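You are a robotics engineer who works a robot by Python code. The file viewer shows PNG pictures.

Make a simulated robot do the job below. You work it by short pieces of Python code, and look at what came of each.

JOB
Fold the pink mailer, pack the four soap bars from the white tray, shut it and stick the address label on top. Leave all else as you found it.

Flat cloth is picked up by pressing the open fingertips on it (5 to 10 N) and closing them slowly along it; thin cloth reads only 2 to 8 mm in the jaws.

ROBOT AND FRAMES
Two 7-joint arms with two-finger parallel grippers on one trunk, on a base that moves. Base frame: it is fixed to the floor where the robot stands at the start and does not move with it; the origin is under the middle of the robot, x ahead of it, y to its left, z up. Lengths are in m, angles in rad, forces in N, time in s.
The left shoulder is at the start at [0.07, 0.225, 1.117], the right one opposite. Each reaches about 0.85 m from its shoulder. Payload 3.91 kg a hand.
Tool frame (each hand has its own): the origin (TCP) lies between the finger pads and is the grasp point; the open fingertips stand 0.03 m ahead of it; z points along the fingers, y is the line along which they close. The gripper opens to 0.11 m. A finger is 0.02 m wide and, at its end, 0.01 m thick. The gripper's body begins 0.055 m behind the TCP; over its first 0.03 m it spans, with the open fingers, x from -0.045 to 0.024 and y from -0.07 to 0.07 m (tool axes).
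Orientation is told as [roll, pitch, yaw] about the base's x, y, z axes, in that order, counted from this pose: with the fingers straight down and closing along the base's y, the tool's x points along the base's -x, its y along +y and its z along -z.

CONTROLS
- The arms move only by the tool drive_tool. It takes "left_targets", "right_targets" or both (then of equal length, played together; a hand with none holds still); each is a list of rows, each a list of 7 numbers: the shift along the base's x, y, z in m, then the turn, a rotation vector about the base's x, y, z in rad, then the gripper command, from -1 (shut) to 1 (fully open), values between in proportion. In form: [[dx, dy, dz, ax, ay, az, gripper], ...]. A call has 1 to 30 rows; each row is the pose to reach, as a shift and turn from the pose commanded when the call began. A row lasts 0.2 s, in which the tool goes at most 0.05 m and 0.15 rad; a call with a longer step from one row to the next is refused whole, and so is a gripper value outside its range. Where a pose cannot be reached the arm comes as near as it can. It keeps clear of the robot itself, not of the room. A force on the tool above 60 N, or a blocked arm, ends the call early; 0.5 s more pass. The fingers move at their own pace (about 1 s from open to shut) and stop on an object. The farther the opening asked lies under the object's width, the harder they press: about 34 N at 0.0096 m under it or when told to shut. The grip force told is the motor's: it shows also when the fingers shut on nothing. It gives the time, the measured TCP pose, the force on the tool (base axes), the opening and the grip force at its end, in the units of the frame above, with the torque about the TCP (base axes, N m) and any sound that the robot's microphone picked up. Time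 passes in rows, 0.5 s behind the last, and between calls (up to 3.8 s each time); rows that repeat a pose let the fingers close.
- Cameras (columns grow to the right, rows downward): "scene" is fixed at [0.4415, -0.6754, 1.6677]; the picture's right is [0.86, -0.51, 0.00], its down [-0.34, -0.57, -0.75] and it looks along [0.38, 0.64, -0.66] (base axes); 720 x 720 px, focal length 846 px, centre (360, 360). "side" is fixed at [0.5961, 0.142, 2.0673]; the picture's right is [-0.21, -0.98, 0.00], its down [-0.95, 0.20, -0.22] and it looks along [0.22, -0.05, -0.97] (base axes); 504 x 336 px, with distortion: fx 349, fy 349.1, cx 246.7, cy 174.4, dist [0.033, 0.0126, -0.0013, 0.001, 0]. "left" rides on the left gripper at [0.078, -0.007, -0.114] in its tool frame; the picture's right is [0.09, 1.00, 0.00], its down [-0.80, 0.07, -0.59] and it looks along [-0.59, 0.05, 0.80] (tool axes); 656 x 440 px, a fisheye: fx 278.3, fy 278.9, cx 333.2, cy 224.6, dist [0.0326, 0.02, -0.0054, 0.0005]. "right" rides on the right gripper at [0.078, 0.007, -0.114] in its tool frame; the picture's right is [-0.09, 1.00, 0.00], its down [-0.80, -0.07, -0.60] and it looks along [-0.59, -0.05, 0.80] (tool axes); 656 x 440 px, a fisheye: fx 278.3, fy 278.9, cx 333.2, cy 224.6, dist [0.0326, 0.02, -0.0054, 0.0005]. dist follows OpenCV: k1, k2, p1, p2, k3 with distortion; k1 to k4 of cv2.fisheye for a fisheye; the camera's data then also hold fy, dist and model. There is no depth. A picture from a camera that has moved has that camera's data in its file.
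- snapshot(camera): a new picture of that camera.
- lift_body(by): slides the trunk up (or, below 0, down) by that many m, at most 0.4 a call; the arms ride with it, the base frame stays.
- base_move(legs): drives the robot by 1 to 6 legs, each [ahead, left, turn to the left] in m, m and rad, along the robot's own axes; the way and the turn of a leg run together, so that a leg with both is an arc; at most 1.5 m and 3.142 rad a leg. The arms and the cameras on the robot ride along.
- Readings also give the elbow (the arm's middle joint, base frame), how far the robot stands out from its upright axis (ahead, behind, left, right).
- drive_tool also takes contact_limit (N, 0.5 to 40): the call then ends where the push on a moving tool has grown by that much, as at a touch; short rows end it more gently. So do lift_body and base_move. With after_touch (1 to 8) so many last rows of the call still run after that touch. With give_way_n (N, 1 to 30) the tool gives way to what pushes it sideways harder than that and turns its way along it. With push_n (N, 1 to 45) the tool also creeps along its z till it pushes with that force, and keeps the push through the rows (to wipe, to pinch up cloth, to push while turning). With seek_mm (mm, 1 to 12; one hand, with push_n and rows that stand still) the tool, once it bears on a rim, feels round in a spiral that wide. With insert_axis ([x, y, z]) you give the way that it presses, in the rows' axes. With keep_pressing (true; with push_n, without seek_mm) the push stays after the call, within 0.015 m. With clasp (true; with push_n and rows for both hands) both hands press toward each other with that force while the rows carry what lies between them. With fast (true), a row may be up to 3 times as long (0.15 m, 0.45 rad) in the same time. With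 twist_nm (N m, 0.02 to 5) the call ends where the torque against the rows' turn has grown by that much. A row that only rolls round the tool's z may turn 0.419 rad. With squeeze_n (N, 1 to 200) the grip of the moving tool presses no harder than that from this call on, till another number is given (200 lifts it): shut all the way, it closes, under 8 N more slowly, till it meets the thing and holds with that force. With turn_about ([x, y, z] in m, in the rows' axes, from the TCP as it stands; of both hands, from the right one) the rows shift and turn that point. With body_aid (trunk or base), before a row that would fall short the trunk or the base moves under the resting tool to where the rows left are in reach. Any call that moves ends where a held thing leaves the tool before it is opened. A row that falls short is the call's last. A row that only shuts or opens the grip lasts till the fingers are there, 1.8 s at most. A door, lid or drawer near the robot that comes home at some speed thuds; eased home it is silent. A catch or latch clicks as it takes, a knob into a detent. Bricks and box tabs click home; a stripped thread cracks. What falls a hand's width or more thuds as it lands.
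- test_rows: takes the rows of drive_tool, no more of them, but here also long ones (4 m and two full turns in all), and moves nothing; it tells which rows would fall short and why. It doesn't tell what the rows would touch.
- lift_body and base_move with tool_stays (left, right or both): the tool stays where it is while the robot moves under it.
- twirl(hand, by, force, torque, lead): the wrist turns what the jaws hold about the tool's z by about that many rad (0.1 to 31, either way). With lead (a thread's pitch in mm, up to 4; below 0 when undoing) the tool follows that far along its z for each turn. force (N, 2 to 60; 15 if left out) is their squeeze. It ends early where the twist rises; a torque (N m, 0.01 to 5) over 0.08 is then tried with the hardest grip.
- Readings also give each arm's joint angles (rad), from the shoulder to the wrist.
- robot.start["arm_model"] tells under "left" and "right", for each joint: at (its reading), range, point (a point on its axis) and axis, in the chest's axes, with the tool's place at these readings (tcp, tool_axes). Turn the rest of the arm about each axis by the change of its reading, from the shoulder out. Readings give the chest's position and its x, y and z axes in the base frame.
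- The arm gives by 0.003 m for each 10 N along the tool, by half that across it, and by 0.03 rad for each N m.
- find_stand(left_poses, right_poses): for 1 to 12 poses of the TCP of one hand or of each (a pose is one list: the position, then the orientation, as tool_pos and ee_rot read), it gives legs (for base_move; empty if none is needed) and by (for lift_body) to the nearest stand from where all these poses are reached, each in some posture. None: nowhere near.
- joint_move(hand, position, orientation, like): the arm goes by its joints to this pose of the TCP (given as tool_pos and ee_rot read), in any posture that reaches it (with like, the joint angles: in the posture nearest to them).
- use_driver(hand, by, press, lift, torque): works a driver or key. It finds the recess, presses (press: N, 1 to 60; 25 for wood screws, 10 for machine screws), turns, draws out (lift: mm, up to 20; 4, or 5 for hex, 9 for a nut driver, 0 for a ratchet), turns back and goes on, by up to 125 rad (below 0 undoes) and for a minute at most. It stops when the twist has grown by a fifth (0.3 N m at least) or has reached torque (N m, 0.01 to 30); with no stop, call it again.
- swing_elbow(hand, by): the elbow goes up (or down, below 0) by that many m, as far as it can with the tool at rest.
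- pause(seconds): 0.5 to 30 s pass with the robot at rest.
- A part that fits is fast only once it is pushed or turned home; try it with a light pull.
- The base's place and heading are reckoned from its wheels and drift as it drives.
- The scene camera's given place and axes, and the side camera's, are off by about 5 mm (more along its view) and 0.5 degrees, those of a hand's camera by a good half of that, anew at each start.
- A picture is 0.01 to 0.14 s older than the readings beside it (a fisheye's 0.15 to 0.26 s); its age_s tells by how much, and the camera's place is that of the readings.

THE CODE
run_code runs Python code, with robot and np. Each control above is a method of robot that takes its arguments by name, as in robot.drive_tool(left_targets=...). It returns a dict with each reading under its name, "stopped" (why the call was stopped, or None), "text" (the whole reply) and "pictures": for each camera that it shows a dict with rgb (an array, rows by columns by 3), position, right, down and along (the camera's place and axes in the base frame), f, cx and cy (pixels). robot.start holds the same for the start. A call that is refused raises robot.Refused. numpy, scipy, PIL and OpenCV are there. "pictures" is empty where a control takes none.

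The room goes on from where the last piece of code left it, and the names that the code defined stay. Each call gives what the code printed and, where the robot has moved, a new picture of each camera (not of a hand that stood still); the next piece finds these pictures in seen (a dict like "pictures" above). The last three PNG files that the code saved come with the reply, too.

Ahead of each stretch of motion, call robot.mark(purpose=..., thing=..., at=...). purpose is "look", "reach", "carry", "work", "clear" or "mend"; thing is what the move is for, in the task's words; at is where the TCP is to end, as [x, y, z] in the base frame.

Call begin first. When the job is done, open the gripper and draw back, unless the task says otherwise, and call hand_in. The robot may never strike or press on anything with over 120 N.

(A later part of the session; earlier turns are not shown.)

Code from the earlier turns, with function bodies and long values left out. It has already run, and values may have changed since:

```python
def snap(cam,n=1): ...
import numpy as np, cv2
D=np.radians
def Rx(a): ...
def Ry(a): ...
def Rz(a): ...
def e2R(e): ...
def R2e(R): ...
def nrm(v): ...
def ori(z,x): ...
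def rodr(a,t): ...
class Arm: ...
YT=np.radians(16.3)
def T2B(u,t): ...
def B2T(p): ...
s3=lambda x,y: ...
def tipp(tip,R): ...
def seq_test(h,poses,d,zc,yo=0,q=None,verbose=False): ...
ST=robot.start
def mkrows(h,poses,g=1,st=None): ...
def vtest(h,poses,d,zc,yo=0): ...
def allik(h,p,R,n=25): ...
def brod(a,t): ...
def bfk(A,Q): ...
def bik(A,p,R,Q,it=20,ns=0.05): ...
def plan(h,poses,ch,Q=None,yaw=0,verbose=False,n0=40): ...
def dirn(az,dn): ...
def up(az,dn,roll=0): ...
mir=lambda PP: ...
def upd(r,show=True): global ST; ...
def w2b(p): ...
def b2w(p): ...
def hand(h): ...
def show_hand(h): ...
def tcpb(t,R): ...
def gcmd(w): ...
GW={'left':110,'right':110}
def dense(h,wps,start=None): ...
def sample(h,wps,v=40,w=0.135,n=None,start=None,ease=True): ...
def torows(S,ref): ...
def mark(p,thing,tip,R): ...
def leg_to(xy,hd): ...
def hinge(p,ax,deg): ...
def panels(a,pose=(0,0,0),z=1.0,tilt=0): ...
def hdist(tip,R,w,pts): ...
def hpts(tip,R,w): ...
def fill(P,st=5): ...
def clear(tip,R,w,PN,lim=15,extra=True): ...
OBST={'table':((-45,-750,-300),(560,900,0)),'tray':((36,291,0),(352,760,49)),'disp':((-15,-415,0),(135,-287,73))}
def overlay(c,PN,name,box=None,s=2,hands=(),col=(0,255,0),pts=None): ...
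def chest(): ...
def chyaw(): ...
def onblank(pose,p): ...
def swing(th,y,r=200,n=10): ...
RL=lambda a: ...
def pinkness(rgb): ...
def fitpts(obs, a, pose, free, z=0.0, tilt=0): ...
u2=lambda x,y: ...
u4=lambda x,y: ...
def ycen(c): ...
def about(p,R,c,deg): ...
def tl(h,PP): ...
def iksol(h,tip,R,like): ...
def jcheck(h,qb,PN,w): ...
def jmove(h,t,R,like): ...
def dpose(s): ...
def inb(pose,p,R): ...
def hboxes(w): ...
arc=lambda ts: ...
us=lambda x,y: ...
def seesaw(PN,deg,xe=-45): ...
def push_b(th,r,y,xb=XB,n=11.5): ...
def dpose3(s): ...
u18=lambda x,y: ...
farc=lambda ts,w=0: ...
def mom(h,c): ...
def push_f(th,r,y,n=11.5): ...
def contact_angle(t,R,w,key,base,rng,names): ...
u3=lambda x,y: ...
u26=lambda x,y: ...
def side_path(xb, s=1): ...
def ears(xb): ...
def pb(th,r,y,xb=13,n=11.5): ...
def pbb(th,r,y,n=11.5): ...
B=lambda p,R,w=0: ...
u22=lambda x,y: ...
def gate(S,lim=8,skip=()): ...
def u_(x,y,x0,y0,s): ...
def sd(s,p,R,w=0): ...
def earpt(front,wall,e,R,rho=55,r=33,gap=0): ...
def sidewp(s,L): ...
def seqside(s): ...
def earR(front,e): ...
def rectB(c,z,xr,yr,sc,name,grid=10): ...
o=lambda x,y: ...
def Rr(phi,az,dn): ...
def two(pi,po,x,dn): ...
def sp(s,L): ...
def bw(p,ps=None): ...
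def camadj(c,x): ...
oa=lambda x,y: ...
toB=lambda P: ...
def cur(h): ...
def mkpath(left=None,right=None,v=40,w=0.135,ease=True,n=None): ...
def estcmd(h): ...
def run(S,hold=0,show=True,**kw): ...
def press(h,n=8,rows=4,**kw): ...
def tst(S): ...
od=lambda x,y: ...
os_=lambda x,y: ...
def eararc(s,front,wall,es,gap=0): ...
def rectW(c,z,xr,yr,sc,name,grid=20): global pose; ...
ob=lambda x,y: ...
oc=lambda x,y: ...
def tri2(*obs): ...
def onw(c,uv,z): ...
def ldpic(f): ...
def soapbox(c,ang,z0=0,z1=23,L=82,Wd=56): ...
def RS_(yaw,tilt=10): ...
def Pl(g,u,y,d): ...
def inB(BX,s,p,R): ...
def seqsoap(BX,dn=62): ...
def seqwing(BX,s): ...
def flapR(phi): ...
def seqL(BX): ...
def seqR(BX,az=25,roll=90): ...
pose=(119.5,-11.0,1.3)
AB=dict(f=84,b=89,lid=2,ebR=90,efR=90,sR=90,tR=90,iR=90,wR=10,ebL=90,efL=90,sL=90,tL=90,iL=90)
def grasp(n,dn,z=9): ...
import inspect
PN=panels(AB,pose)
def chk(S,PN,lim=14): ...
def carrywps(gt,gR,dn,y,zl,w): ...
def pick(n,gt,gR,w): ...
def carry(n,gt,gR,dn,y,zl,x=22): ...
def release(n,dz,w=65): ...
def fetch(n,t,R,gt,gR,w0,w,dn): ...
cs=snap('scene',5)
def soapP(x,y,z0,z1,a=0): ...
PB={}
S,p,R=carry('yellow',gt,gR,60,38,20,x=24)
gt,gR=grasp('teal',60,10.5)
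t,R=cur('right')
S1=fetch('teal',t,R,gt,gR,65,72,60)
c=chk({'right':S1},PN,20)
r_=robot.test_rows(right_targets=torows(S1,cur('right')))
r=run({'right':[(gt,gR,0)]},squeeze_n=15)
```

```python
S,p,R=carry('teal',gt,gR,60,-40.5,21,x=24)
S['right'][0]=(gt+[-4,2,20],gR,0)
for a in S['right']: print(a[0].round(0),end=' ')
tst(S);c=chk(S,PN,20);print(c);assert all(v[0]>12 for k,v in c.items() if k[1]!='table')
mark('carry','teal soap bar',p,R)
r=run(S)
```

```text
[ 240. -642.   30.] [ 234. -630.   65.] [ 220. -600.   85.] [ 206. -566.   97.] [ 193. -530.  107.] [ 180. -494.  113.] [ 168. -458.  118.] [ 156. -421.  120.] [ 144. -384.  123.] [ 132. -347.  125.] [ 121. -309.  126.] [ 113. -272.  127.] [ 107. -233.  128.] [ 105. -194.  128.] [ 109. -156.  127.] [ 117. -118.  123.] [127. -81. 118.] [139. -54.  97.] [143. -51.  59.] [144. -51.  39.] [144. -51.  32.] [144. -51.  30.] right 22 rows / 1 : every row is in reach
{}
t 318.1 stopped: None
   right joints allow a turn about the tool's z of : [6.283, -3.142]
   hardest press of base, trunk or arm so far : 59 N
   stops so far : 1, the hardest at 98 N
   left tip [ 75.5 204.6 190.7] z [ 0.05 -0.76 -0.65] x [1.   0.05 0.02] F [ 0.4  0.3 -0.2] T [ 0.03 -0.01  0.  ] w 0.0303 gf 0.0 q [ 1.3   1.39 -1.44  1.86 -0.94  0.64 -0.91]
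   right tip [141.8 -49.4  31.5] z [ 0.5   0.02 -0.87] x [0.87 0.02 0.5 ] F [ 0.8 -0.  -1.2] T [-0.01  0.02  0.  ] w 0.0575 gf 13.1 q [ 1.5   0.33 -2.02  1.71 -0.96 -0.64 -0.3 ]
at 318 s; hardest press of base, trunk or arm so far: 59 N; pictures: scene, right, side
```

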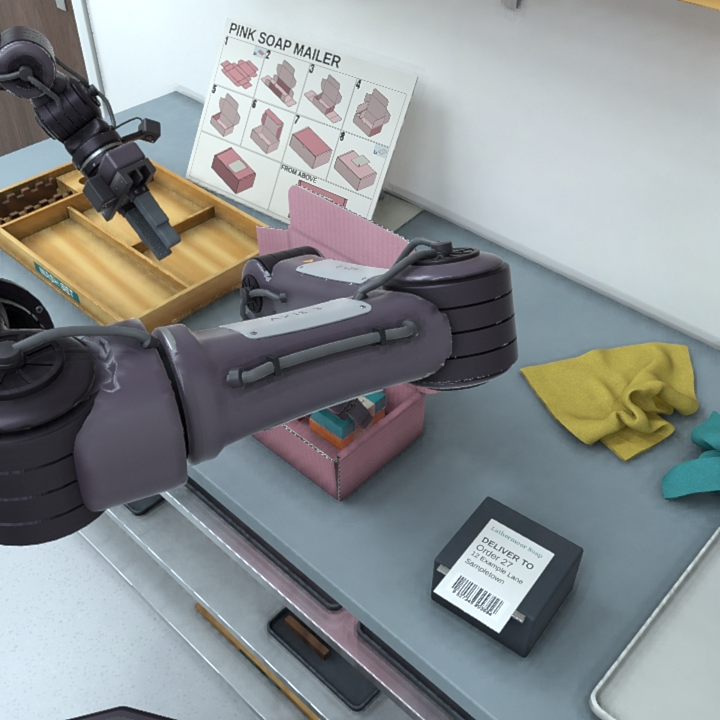

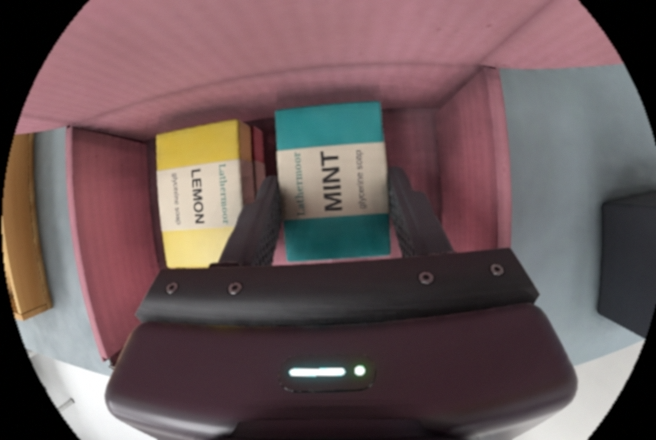

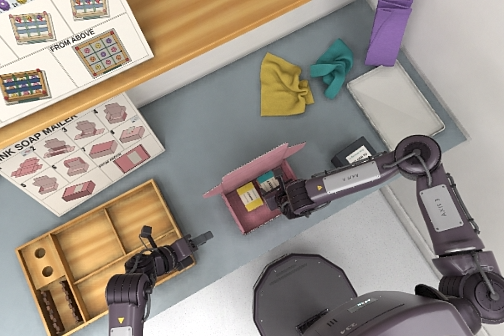

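```python
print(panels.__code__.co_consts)
for k in('lid','flap','wL','wR'): print(k,np.round([toB_(p) if 'toB_' in globals() else p for p in PN[k]],1).tolist())
sub=lambda PN,ks:{k:PN[k] for k in ks}
overlay(cs,sub(PN,['lid','flap','wL','wR','front','tR','tL']),'a.png',(195,170,475,450),4)
cl=snap('left',4)
overlay(cl,sub(PN,['lid','flap','wL','wR','front','tR','tL']),'b.png',(250,0,600,180),4)
```

```text
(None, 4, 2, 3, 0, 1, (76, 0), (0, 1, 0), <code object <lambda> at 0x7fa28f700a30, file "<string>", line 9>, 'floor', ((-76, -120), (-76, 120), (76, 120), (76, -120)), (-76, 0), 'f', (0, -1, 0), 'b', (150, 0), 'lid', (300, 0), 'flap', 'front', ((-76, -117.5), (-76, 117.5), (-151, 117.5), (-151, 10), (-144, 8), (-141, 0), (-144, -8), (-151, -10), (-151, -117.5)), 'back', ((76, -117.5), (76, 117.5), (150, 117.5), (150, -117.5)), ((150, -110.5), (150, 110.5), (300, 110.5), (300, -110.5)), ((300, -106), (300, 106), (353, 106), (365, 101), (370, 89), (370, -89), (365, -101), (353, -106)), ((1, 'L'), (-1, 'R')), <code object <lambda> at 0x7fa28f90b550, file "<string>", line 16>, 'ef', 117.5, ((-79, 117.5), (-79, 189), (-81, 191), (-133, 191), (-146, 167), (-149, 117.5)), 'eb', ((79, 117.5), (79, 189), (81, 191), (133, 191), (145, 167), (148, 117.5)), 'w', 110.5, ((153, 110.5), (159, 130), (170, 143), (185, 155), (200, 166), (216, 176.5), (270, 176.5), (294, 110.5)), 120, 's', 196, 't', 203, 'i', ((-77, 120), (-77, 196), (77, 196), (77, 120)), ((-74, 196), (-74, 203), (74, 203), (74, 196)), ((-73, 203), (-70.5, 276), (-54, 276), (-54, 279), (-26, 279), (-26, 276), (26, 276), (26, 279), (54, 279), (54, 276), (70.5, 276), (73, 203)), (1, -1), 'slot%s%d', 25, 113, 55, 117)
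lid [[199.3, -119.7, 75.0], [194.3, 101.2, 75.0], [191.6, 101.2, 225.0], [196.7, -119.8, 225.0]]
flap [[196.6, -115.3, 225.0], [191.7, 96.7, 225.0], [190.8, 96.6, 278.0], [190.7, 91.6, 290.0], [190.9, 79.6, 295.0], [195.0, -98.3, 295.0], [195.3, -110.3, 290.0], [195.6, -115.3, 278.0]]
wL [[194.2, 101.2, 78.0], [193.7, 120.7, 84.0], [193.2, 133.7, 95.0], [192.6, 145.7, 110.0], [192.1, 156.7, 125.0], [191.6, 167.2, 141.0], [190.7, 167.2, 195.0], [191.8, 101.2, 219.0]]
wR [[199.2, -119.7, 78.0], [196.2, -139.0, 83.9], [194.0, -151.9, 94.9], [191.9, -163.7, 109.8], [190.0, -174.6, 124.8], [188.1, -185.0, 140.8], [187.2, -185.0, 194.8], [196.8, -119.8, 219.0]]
at 318 s; hardest press of base, trunk or arm so far: 59 N; pictures: a.png, b.png
```

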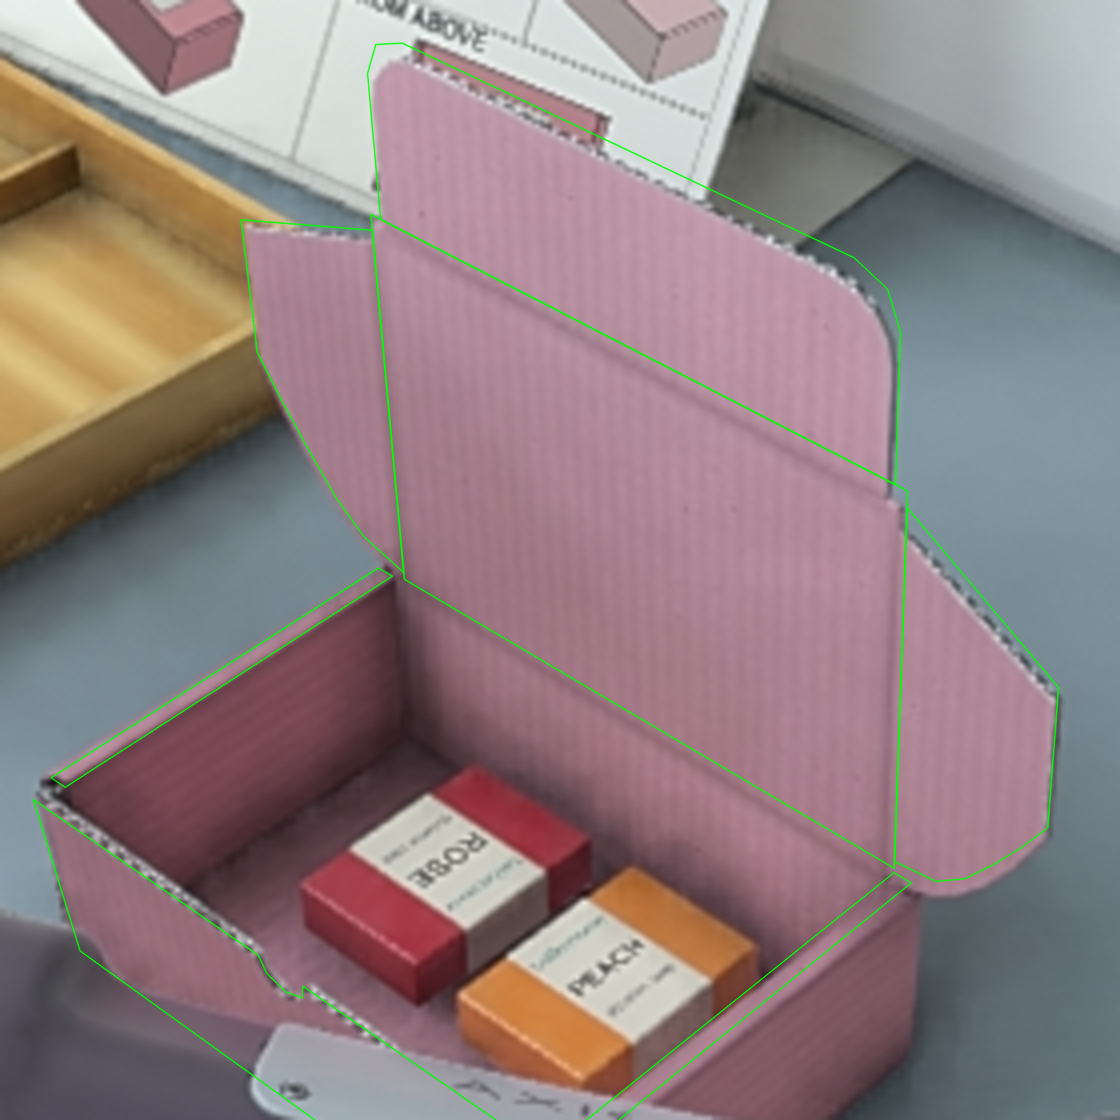

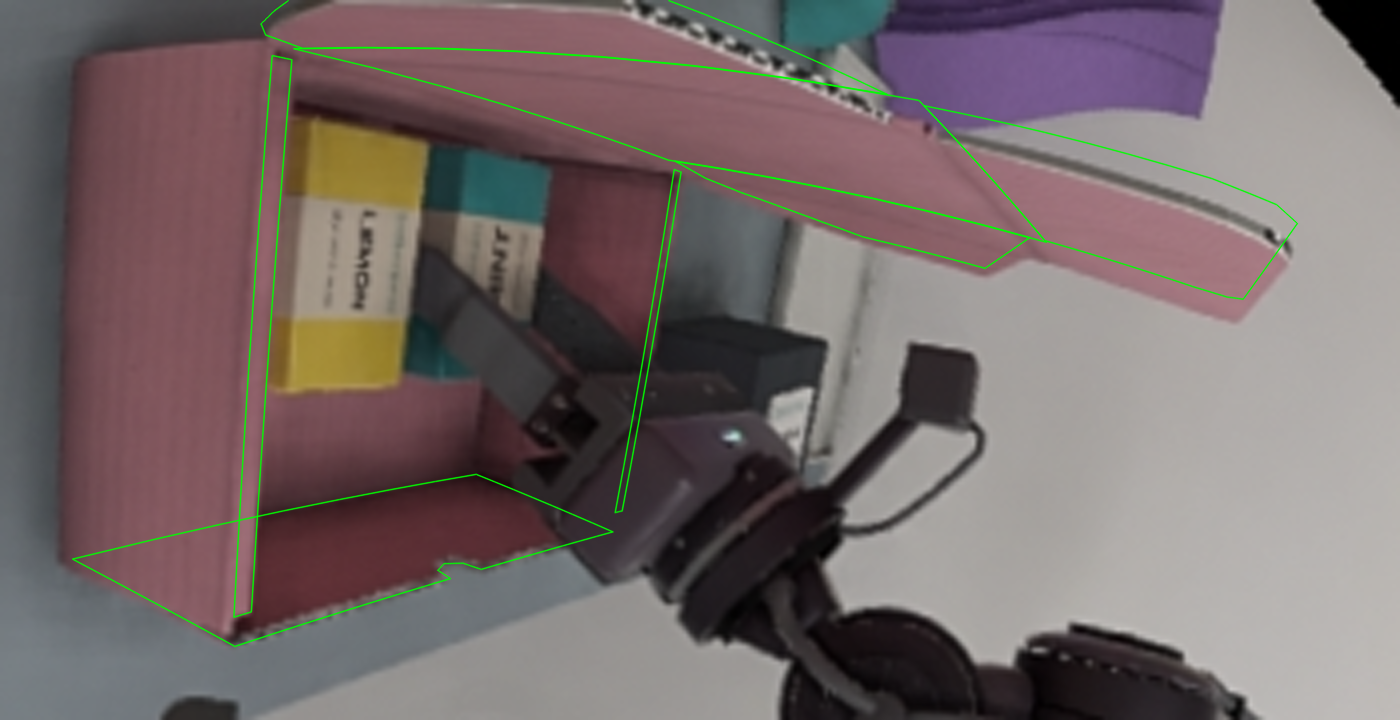

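```python
def tobox(p): return Rz(D(-pose[2]))@(np.array(p,float)-[pose[0],pose[1],0])
us=lambda x,y:u_(x,y,195,170,4);ul=lambda x,y:u_(x,y,250,0,4)
for nm,a,b in[('lidTL',(377,220),(930,131)),('lidTR',(903,508),(1038,256)),('wR120',(1052,697),(982,274)),('wL144',(377,240),(888,118)),('wL120',(247,228),(628,6)),('hingeL',(400,578),(288,48)),('hingeR',(897,870),(672,163)),('frontL',(42,798),(228,640))]:
    o=tri2((cs,us(*a)),(cl,ul(*b)));p=o[0] if isinstance(o,tuple) else o
    print(nm,tobox(p).round(1),o[1] if isinstance(o,tuple) else '')
cd=snap('side',8)
A2=dict(AB);A2['lid']=5
P2=panels(A2,pose)
overlay(cs,sub(P2,['lid','flap','wL','wR']),'a.png',(195,170,475,450),4)
overlay(cl,sub(P2,['lid','flap','wL','wR']),'b.png',(250,0,600,180),4)
overlay(cd,sub(P2,['lid','flap','wL','wR']),'c.png',(195,130,320,240),9)
```

```text
lidTL [ 70.8 103.6 226.9] [0.4, 0.7]
lidTR [  69.3 -113.4  223.1] [0.1, 0.1]
wR120 [  60.7 -176.1  193.9] [0.4, 0.3]
wL144 [ 71.5 105.  218.7] [0.3, 0.4]
wL120 [ 72.6 170.4 195.4] [0.0, 0.0]
hingeL [ 77.  112.1  74.7] [0.0, 0.1]
hingeR [  76.3 -112.6   76. ] [0.0, 0.0]
frontL [-81.4 117.8  73.9] [0.8, 1.0]
at 318 s; hardest press of base, trunk or arm so far: 59 N; pictures: a.png, b.png, c.png
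```

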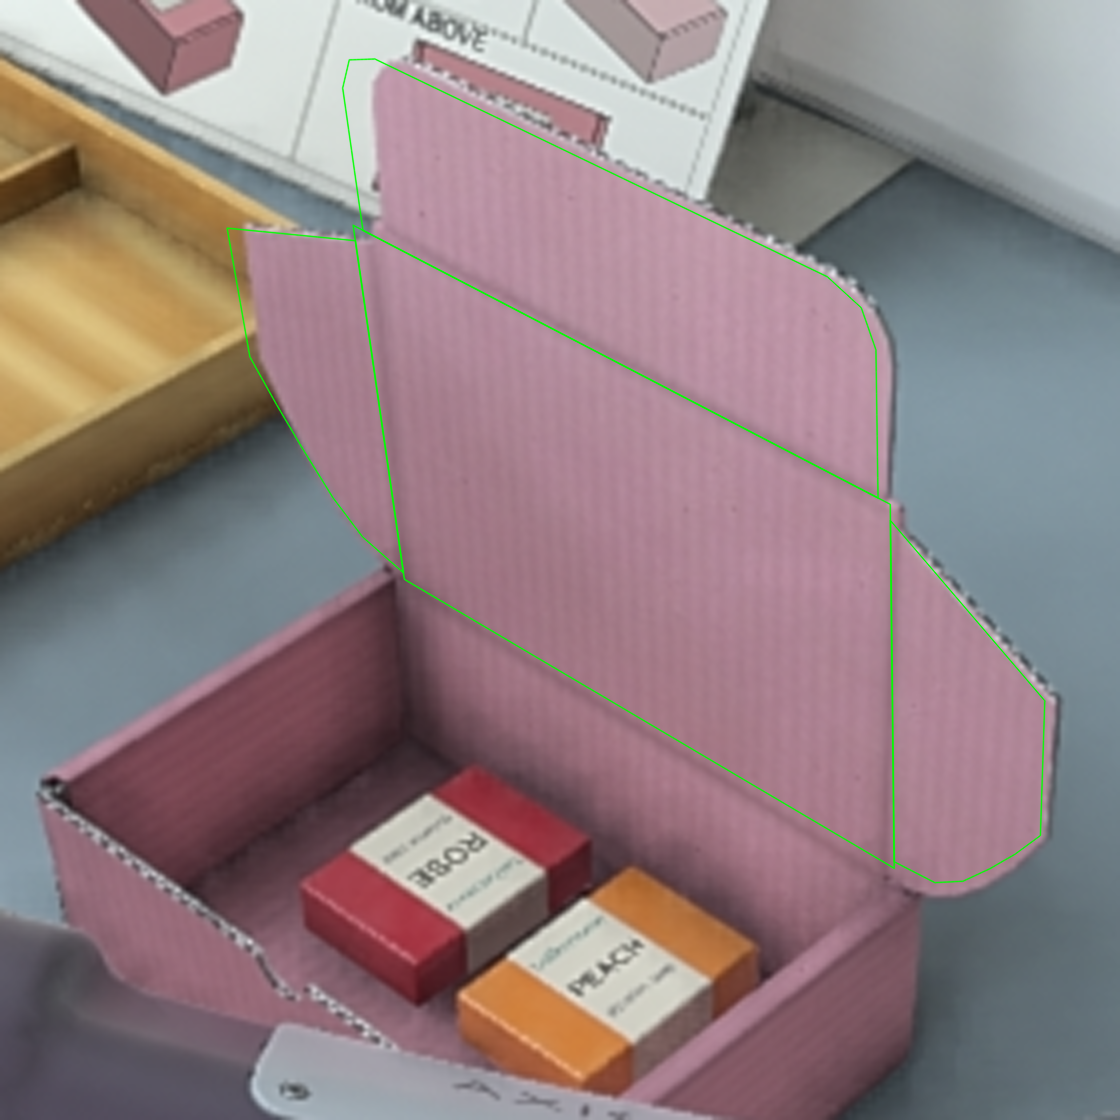

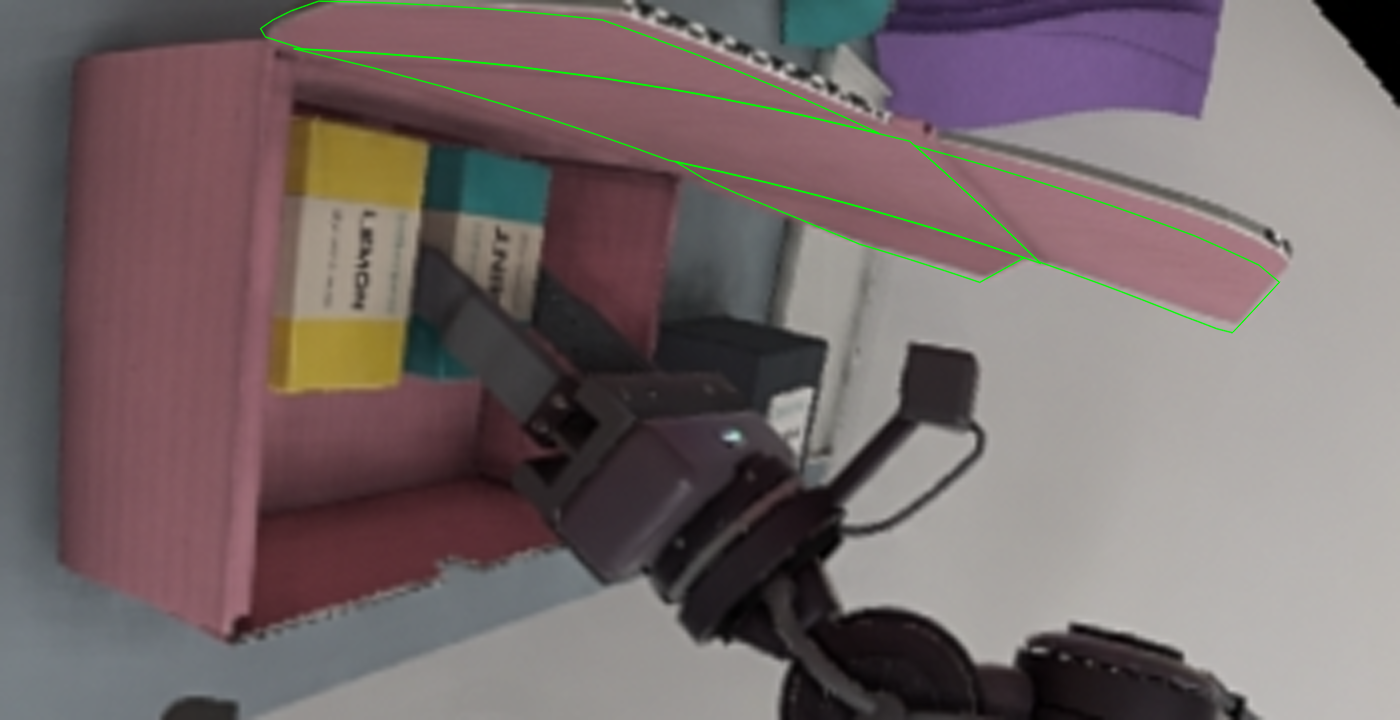

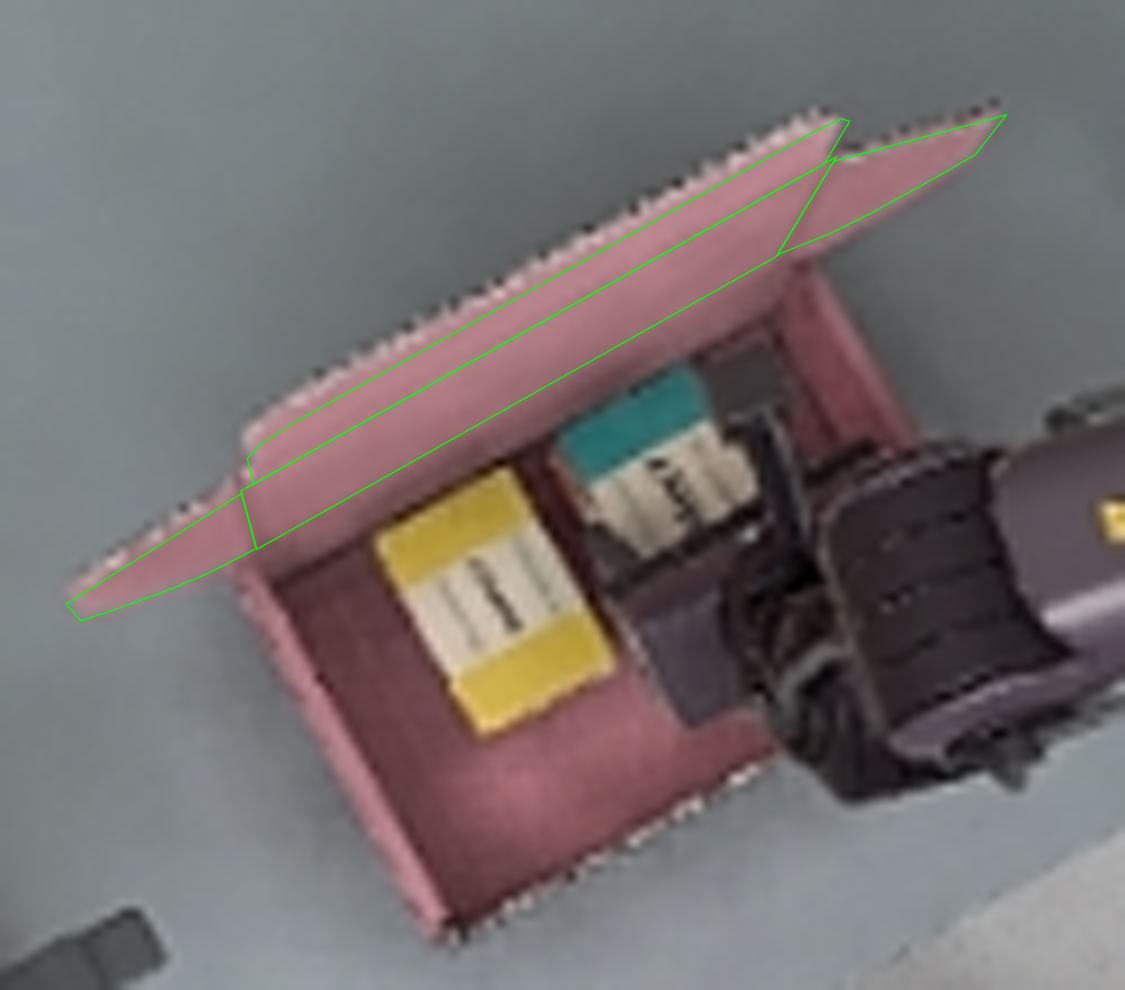

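```python
G0=3.0
def wingpose(s,g,psi,w=55,beta=22,pitch=15,roll=0,u=105,rho=50,gap=0):
    """hand straddles the lid's side edge; front fingertip on the wing's outer face (left-side version, mirrored by s)"""
    R=up(-90-beta,pitch,roll)
    yv=R[:,1]*np.sign(-R[0,1])           # toward the front finger (-x)
    ps=D(psi);n=np.array([np.cos(ps),np.sin(ps),0])   # outer normal of wing in box axes at g=0
    a=np.array([-np.sin(ps),np.cos(ps),0])
    P=np.array([76.5,110.5,75+u])+rho*a+(1.5+gap)*n
    cs_=[yv*(w/2+e)+R[:,0]*k for e in(0,10) for k in(-10,10)]
    mid=yv*(w/2+5);off=min((c-mid)@n for c in cs_)
    tip=P-off*n-mid
    Rg=Ry(D(-g));tip=Rg@(tip-[76.5,0,75])+[76.5,0,75]
    return sd(s,tip,Rg@R,w)
def flappose(phi,g=G0,y=89,f=46,w=0,uh=149):
    return B(Pl(g,uh+f*np.cos(D(phi)),y,f*np.sin(D(phi)))+[1,0,0],flapR(phi+g),w)
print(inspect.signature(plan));print(sd(1,np.array([0,100,0.]),up(-90,0),5)[0],sd(-1,np.array([0,100,0.]),up(-90,0),5)[0])
qL=np.array(ST['left_joint angles']);qR=np.array(ST['right_joint angles'])
for roll in(0,15,-15,180):
    Q=[('pre',*flappose(0,y=140)[:2])]+[('f%d'%p,*flappose(p)[:2]) for p in(0,70,140)]
    Q+=[('w%d'%p,*wingpose(1,G0,p,roll=roll)[:2]) for p in(0,50,97)]+[('g%d'%g,*wingpose(1,g,97,roll=roll)[:2]) for g in(25,52)]
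    print('L roll',roll);plan('left',Q,chest(),qL,chyaw(),True)
```

```text
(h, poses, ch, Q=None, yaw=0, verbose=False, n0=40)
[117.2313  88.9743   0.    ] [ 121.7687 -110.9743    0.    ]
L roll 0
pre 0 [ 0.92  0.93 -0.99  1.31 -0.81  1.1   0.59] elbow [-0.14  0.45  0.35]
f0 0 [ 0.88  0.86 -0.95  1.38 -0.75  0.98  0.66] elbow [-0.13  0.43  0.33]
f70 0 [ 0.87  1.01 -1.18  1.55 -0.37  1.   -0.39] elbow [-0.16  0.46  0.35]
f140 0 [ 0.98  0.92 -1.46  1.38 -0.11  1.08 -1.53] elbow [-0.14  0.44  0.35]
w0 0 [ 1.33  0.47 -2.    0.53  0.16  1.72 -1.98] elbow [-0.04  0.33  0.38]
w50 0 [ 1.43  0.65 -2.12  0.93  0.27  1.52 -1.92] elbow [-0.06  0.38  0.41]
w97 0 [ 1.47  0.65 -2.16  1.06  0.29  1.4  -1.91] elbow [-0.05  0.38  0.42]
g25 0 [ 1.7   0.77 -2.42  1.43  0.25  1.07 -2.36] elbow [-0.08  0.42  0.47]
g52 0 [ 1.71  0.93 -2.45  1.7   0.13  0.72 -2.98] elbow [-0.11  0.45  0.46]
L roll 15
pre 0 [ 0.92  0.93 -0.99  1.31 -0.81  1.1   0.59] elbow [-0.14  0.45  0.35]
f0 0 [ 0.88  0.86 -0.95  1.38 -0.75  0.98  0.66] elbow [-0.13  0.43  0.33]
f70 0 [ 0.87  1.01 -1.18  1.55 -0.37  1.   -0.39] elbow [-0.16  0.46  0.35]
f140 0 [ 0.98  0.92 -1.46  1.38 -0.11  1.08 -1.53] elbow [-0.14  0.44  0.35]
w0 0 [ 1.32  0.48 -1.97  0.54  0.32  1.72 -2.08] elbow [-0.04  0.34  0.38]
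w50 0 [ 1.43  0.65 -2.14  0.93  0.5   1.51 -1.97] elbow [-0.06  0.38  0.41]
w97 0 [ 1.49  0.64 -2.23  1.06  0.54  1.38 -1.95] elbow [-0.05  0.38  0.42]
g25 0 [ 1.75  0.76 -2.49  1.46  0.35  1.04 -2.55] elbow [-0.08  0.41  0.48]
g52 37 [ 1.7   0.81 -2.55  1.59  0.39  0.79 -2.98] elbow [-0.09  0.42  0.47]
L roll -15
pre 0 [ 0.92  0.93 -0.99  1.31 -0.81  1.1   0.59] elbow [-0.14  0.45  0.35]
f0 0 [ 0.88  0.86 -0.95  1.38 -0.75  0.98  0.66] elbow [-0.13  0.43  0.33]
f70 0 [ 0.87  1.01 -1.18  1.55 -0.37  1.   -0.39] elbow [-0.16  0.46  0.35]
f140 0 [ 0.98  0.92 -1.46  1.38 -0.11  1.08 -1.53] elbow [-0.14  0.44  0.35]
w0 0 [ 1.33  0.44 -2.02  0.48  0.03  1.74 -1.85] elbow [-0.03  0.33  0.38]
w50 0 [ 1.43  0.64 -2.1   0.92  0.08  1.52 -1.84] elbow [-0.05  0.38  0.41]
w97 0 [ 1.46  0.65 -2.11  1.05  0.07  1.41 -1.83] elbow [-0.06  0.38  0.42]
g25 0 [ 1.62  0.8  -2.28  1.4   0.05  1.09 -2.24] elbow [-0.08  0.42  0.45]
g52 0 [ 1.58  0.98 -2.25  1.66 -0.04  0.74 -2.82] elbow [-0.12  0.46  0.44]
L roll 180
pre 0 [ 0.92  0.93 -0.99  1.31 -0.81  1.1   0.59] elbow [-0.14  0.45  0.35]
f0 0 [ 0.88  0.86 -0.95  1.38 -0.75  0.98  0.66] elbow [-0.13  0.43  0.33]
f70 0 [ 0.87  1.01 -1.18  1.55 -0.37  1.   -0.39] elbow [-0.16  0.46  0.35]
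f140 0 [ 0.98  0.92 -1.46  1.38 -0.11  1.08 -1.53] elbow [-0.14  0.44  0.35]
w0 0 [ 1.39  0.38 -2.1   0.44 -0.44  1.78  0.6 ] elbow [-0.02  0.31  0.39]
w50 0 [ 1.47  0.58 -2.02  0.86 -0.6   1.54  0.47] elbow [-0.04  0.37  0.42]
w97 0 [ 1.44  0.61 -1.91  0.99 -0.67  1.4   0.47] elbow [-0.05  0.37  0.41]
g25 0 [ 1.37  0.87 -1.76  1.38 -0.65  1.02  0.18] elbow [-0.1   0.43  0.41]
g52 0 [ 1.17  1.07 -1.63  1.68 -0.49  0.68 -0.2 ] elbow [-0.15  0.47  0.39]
at 318 s; hardest press of base, trunk or arm so far: 59 N; pictures: none, as the robot has not moved
```

```python
print({k:np.round(v).tolist() for k,v in OBST.items()})
AB['lid']=4.2;PN=panels(AB,pose)
for a,b in[((160,165),None),((60,216),None)]: print('card foot',onw(cd,a,-2.5).round(0))
cs2=snap('scene',2)
print('card foot',onw(cs,(187,177),-2.5).round(0),'top',tri2((cs,(417,76)),(cd,(126,90))))
for s,h in((1,'left'),(-1,'right')):
    t,R,w=wingpose(s,G0,0 if s>0 else 9,roll=180,beta=16,gap=6)
    print(h,tobox(t).round(0),'wrist',(t-220*R[:,2]).round(0),clear(t,R,w,PN,25))
```

```text
{'table': [[-45, -750, -300], [560, 900, 0]], 'tray': [[36, 291, 0], [352, 760, 49]], 'disp': [[-18, -418, 0], [140, -285, 76]]}
card foot [399. 252.  -2.]
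card foot [399. 628.  -3.]
card foot [407. 641.  -2.] top (array([557.8801, 209.844 , 270.0624]), [5.2, 2.8])
left [115. 152. 182.] wrist [282. 349. 242.] {'wL:fing': 8}
right [ 107. -153.  182.] wrist [ 290. -364.  242.] {'wR:fing': 9}
at 318 s; hardest press of base, trunk or arm so far: 59 N; pictures: none, as the robot has not moved
```

```python
t,R=cur('right');t=t+[0,0,-1.5]
wp0=wingpose(-1,G0,9,roll=180,beta=17,gap=5)
from scipy.spatial.transform import Rotation as Rot,Slerp
def sl(Ra,Rb,f): return Slerp([0,1],Rot.from_matrix([Ra,Rb]))([f]).as_matrix()[0]
WR=[(t+[-10,0,40],R,65),(t+[-28,-14,85],R,62),(np.array([105,-150,140]),sl(R,wp0[1],0.15),58),(np.array([140,-235,165]),sl(R,wp0[1],0.55),55),(np.array([215,-225,180]),sl(R,wp0[1],0.9),55),(wp0[0]+[10,-14,0],wp0[1],55),wp0]
fp=flappose(0,w=34);fpre=flappose(0,y=135,w=34);tl,Rl=cur('left')
WL=[(np.array([135,185,255]),sl(Rl,fp[1],0.7),32),fpre,fp]
GW['right']=65
SR=sample('right',WR,v=38,start=(t,R));SL=sample('left',WL,v=30,start=(tl,Rl),n=len(SR))
GW['right']=0
print(len(SR),len(SL))
S={'left':SL,'right':SR}
print(chk(S,PN,25))
for a,b in zip(SL,SR): print(tobox(a[0]).round(0),tobox(b[0]).round(0),b[1][:,2].round(2),b[1][:,0].round(2),clear(*b,PN,22))
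tst(S)
```

```text
20 20
{('left', 'flap:fing'): (16, 18), ('right', 'wR:fing'): (8, 19)}
[-39. 214. 194.] [ 20. -40.  47.] [ 0.5   0.01 -0.87] [0.87 0.02 0.5 ] {}
[-36. 214. 201.] [  9. -42.  83.] [ 0.5   0.01 -0.87] [0.87 0.02 0.5 ] {}
[-33. 213. 207.] [ -5. -54. 115.] [ 0.5   0.01 -0.87] [0.87 0.02 0.5 ] {}
[-29. 212. 214.] [-12. -85. 128.] [ 0.42  0.05 -0.91] [ 0.91 -0.06  0.42] {}
[-24. 211. 220.] [ -16. -120.  136.] [ 0.35  0.09 -0.93] [ 0.93 -0.12  0.34] {}
[-19. 210. 226.] [ -18. -147.  142.] [ 0.26  0.14 -0.96] [ 0.95 -0.19  0.24] {}
[-14. 208. 231.] [ -16. -167.  148.] [ 0.18  0.19 -0.96] [ 0.96 -0.25  0.13] {}
[ -8. 206. 236.] [ -12. -186.  152.] [ 0.1   0.26 -0.96] [ 0.95 -0.31  0.01] {}
[ -2. 204. 241.] [  -6. -202.  156.] [ 0.02  0.32 -0.95] [ 0.93 -0.36 -0.1 ] {}
[  4. 202. 246.] [   1. -214.  159.] [-0.05  0.39 -0.92] [ 0.89 -0.4  -0.22] {}
[ 11. 199. 250.] [   8. -222.  162.] [-0.12  0.46 -0.88] [ 0.84 -0.42 -0.33] {}
[ 18. 197. 254.] [  16. -224.  165.] [-0.18  0.53 -0.83] [ 0.78 -0.44 -0.45] {}
[ 26. 193. 258.] [  27. -224.  169.] [-0.23  0.6  -0.77] [ 0.71 -0.44 -0.55] {}
[ 37. 185. 262.] [  40. -224.  172.] [-0.26  0.66 -0.7 ] [ 0.63 -0.44 -0.65] {'wR:fing': 22}
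[ 49. 173. 265.] [  54. -222.  175.] [-0.29  0.73 -0.62] [ 0.54 -0.42 -0.73] {}
[ 60. 159. 268.] [  70. -220.  177.] [-0.31  0.78 -0.54] [ 0.44 -0.39 -0.81] {}
[ 66. 142. 270.] [  85. -217.  179.] [-0.31  0.84 -0.45] [ 0.34 -0.35 -0.88] {}
[ 67. 122. 270.] [ 103. -202.  181.] [-0.31  0.88 -0.36] [ 0.23 -0.3  -0.93] {}
[ 67. 100. 270.] [ 116. -168.  182.] [-0.29  0.92 -0.28] [ 0.14 -0.25 -0.96] {'wR:fing': 19}
[ 67.  89. 270.] [ 106. -152.  182.] [-0.29  0.92 -0.27] [ 0.13 -0.24 -0.96] {'wR:fing': 8}
Traceback (most recent call last):
  File "code142", line 15, in <module>
    tst(S)
    ~~~^^^
  File "code88", line 27, in tst
    print(h,len(S[h]),'rows /',k,':',robot.test_rows(**{h+'_targets':torows(s,cur(h))})['text'])
                                                                     ~~~~~~^^^^^^^^^^
ValueError: setting an array element with a sequence. The requested array has an inhomogeneous shape after 2 dimensions. The detected shape was (7, 3) + inhomogeneous part.
at 318 s; hardest press of base, trunk or arm so far: 59 N; pictures: none, as the robot has not moved
```

```python
import types
def names(f):
    s=set(f.co_names)
    for c in f.co_consts:
        if isinstance(c,types.CodeType): s|=names(c)
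    return s
mine={'WR','WL','SR','SL','fp','fpre','tl','Rl','sl','wp0','sub','us','ul','cs2','cs','cd','cl','A2','P2','PB','W_','S','S0','S1','PN','G0','qL','qR','Q','Rot','Slerp','t','R','p','r','gt','gR','c','a','b','o','s','h','w','n','f','x','y','z','k','carry','pick','release','fetch','chk','tobox','soapP','roll','nm','uv','dn','r_','cr'}
for k_,v_ in list(globals().items()):
    if isinstance(v_,types.FunctionType) and v_.__globals__ is globals():
        u=names(v_.__code__)&mine
        if u: print(k_,u)
import dis
dis.dis(torows)
```

```text
sl {'Slerp', 'Rot'}
adj {'Rot'}
res {'r_'}
Rx {'Rot'}
Ry {'Rot'}
Rz {'Rot'}
e2R {'Rot'}
R2e {'Rot'}
seq_test {'Slerp', 'Rot'}
mkrows {'r_', 'Rot'}
bfk {'t', 'R', 'a', 'p'}
bik {'Rot'}
plan {'Slerp', 'Rot'}
w2b {'WR'}
b2w {'WR'}
hand {'WR'}
show_hand {'WR'}
tcpb {'WR'}
dense {'Slerp', 'Rot'}
sample {'r_', 'Rot'}
torows {'r_', 'Rot', 'WR'}
leg_to {'r_'}
onblank {'r_'}
fitpts {'x'}
jmove {'WR'}
mom {'WR'}
rectB {'WR'}
camadj {'Rot'}
estcmd {'Rot', 'WR'}
onw {'WR'}
  47           RESUME                   0

  48           LOAD_GLOBAL              1 (tcpb + NULL)
               LOAD_FAST                1 (ref)
               CALL_FUNCTION_EX         0
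               STORE_FAST               2 (p0)
               LOAD_GLOBAL              2 (WR)
               LOAD_FAST                1 (ref)
               LOAD_CONST               1 (1)
               BINARY_SUBSCR
               BINARY_OP                4 (@)
               STORE_FAST               3 (Rs)
               BUILD_LIST               0
               STORE_FAST               4 (rows)
               LOAD_GLOBAL              4 (np)
               LOAD_ATTR                7 (zeros + NULL|self)
               LOAD_CONST               2 (3)
               CALL                     1
               STORE_FAST               5 (prev)

  49           LOAD_FAST                0 (S)
               GET_ITER
       L1:     EXTENDED_ARG             1
               FOR_ITER               282 (to L7)
               UNPACK_SEQUENCE          3
               STORE_FAST_STORE_FAST  103 (t, R)
               STORE_FAST               8 (g)

  50           LOAD_GLOBAL              8 (Rot)
               LOAD_ATTR               11 (from_matrix + NULL|self)
               LOAD_GLOBAL              2 (WR)
               LOAD_FAST                7 (R)
               BINARY_OP                4 (@)
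               LOAD_FAST                3 (Rs)
               LOAD_ATTR               12 (T)
               BINARY_OP                4 (@)
               CALL                     1
               LOAD_ATTR               15 (as_rotvec + NULL|self)
               CALL                     0
               STORE_FAST               9 (rv)
               LOAD_GLOBAL              4 (np)
               LOAD_ATTR               16 (linalg)
               LOAD_ATTR               19 (norm + NULL|self)
               LOAD_FAST                9 (rv)
               CALL                     1
               STORE_FAST              10 (m)

  51           LOAD_FAST               10 (m)
               LOAD_CONST               1 (1)
               COMPARE_OP             148 (bool(>))
               POP_JUMP_IF_FALSE       98 (to L2)

  52           LOAD_FAST                9 (rv)
               LOAD_CONST               1 (1)
               LOAD_CONST               3 (2)
               LOAD_GLOBAL              4 (np)
               LOAD_ATTR               20 (pi)
               BINARY_OP                5 (*)
               LOAD_FAST               10 (m)
               BINARY_OP               11 (/)
               BINARY_OP               10 (-)
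               BINARY_OP                5 (*)
               STORE_FAST              11 (alt)

  53           LOAD_GLOBAL              4 (np)
               LOAD_ATTR               16 (linalg)
               LOAD_ATTR               19 (norm + NULL|self)
               LOAD_FAST_LOAD_FAST    181 (alt, prev)
               BINARY_OP               10 (-)
               CALL                     1
               LOAD_GLOBAL              4 (np)
               LOAD_ATTR               16 (linalg)
               LOAD_ATTR               19 (norm + NULL|self)
               LOAD_FAST_LOAD_FAST    149 (rv, prev)
               BINARY_OP               10 (-)
               CALL                     1
               COMPARE_OP              18 (bool(<))
               POP_JUMP_IF_FALSE        2 (to L2)
               LOAD_FAST               11 (alt)
               STORE_FAST               9 (rv)

  54   L2:     LOAD_FAST                9 (rv)
               STORE_FAST_LOAD_FAST    84 (prev, rows)
               LOAD_ATTR               23 (append + NULL|self)
               LOAD_GLOBAL              4 (np)
               LOAD_ATTR               24 (r_)
               LOAD_GLOBAL              1 (tcpb + NULL)
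               LOAD_FAST_LOAD_FAST    103 (t, R)
               CALL                     2
               LOAD_FAST                2 (p0)
               BINARY_OP               10 (-)
               LOAD_FAST                9 (rv)
               LOAD_GLOBAL             27 (gcmd + NULL)
               LOAD_FAST                8 (g)
               CALL                     1
               BUILD_TUPLE              3
               BINARY_SUBSCR
               GET_ITER
               LOAD_FAST_AND_CLEAR     12 (x)
               SWAP                     2
       L3:     BUILD_LIST               0
               SWAP                     2
               GET_ITER
       L4:     FOR_ITER                14 (to L5)
               STORE_FAST              12 (x)
               LOAD_GLOBAL             29 (float + NULL)
               LOAD_FAST               12 (x)
               CALL                     1
               LIST_APPEND              2
               JUMP_BACKWARD           16 (to L4)
       L5:     END_FOR
               POP_TOP
       L6:     SWAP                     2
               STORE_FAST              12 (x)
               CALL                     1
               POP_TOP
               EXTENDED_ARG             1
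               JUMP_BACKWARD          285 (to L1)

  49   L7:     END_FOR
               POP_TOP

  55           LOAD_FAST                4 (rows)
               RETURN_VALUE

  --   L8:     SWAP                     2
               POP_TOP

  54           SWAP                     2
               STORE_FAST              12 (x)
               RERAISE                  0
ExceptionTable:
  L3 to L6 -> L8 [5]
at 318 s; hardest press of base, trunk or arm so far: 59 N; pictures: none, as the robot has not moved
```

```python
wpR_=WR;wpL_=WL
WR=Rz(YT)
print(b2w([0.665,0.2543,1.0717]), 'TCP; tip expected 74.8156 202.0893 189.9417')
Rb_=WR.T@e2R([0.867,0.023,-2.808]);print(b2w([0.665,0.2543,1.0717])+30*Rb_[:,2]);print(Rb_.round(4))
Rb_=WR.T@e2R([0.005,0.42,2.766]);print(b2w([0.9146,-0.5352,0.9527])+30*Rb_[:,2],'expected 100.7992 -610.5285 62.9577')
print(hand('right')[0],hand('left')[0])
tst(S)
```

```text
[ 73.247  224.9116 209.35  ] TCP; tip expected 74.8156 202.0893 189.9417
[ 74.8156 202.0893 189.9417]
[[ 0.9985  0.0143  0.0523]
 [ 0.0491 -0.6472 -0.7607]
 [ 0.023   0.7622 -0.6469]]
[ 100.7992 -610.5285   62.9577] expected 100.7992 -610.5285 62.9577
[141.7549 -49.442   31.4759] [ 75.495  204.6161 190.7417]
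left 20 rows / 1 : every row is in reach
right 20 rows / 1 : every row is in reach
at 318 s; hardest press of base, trunk or arm so far: 59 N; pictures: scene, side
```

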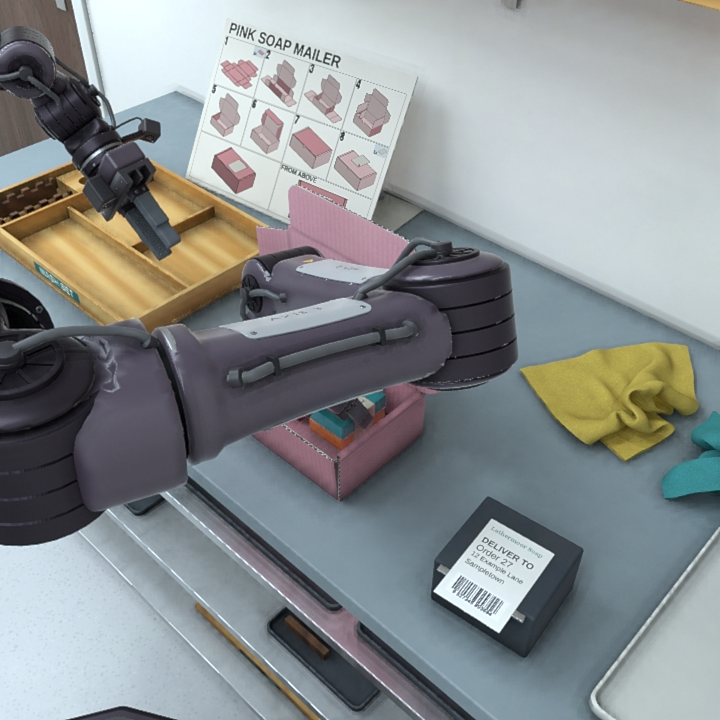

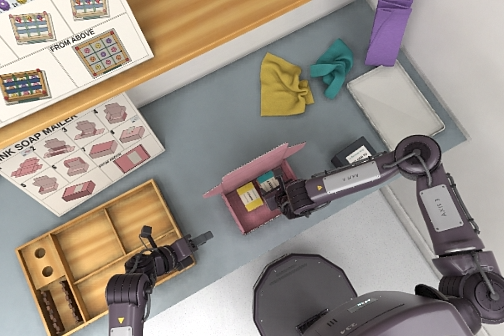

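```python
S0,t,R=release('teal',-1.5,64)
r=run({'right':S0},show=False)
print(ST['right_gripper_width'],ST['right_ft_force'],hand('right')[0])
assert not r['stopped'] and ST['right_gripper_width']>0.061
mark('reach',"mailer's lid flap",fp[0],fp[1])
r=run(S,squeeze_n=22)
```

```text
0.0636 [-0.2, 0.0, -0.5] [141.174  -50.7241  28.9604]
t 324.6 stopped: None
   left joints allow a turn about the tool's z of : [4.887, -2.793]
   right joints allow a turn about the tool's z of : [1.92, -4.014]
   hardest press of base, trunk or arm so far : 59 N
   stops so far : 1, the hardest at 98 N
   left tip [183.8  79.5 271.5] z [ 0.02 -1.    0.  ] x [ 0.05 -0.   -1.  ] F [-0.6 -0.4 -0.4] T [-0.03  0.03  0.02] w 0.0332 gf 0.1 q [ 0.8   0.78 -0.72  1.34 -1.02  0.9   0.5 ]
   right tip [ 226.  -160.8  182.3] z [-0.28  0.92 -0.28] x [ 0.13 -0.25 -0.96] F [-0.3  0.2  0.1] T [-0.02 -0.02 -0.03] w 0.0559 gf 0.1 q [ 1.42  0.38 -2.09  0.46 -0.61  1.75  0.47]
at 325 s; hardest press of base, trunk or arm so far: 59 N; pictures: scene, right, left, side
```

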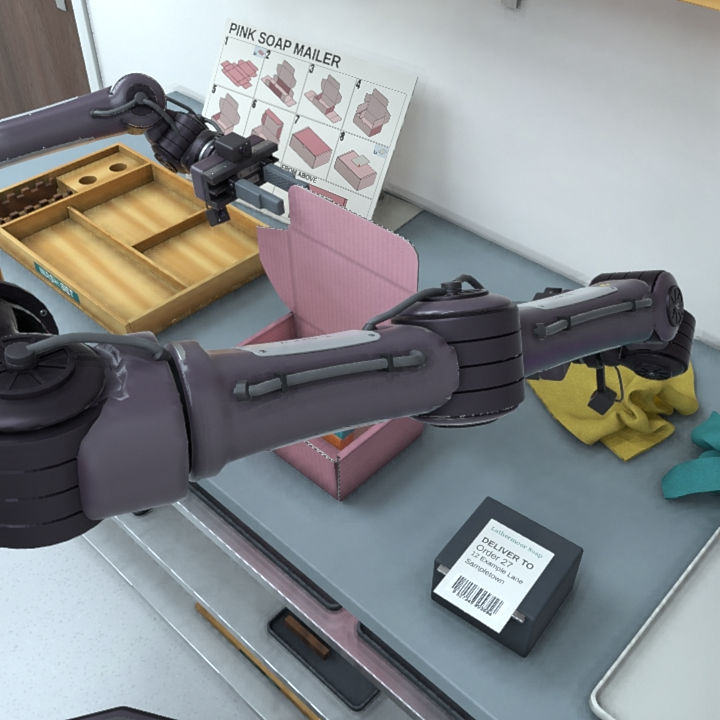

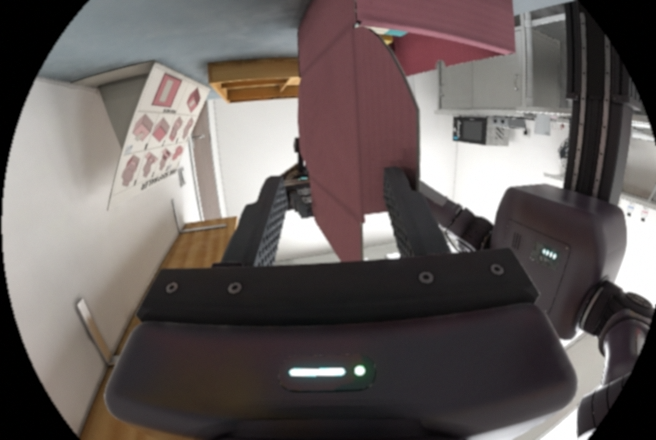

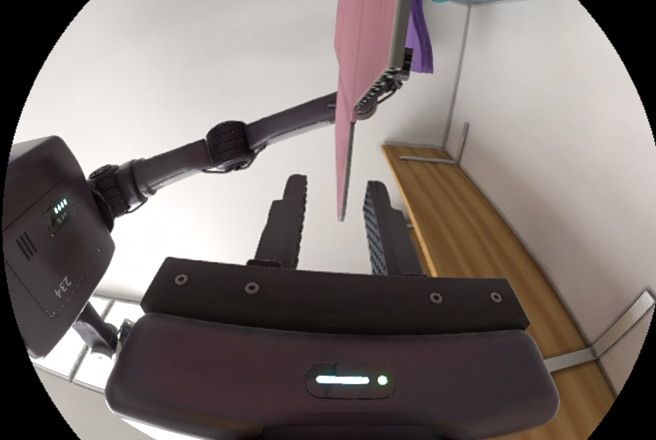

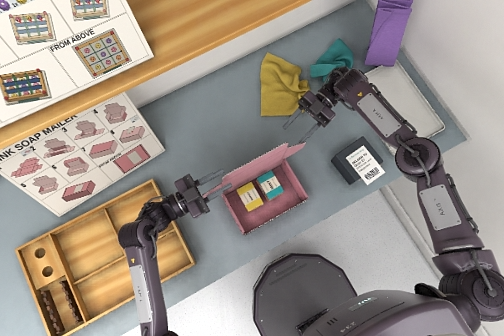

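```python
cs=snap('scene',4);cl=snap('left',3);cr=snap('right',3);cd=snap('side',6)
ks=['lid','flap','wL','wR']
overlay(cs,sub(PN,ks),'a.png',(180,130,430,330),4,hands=('left',))
overlay(cl,sub(PN,ks),'b.png',(240,0,460,280),4,hands=('left',))
overlay(cr,sub(PN,ks+['tR']),'c.png',(220,0,530,280),3.5,hands=('right',))
```

```text
at 325 s; hardest press of base, trunk or arm so far: 59 N; pictures: a.png, b.png, c.png
```

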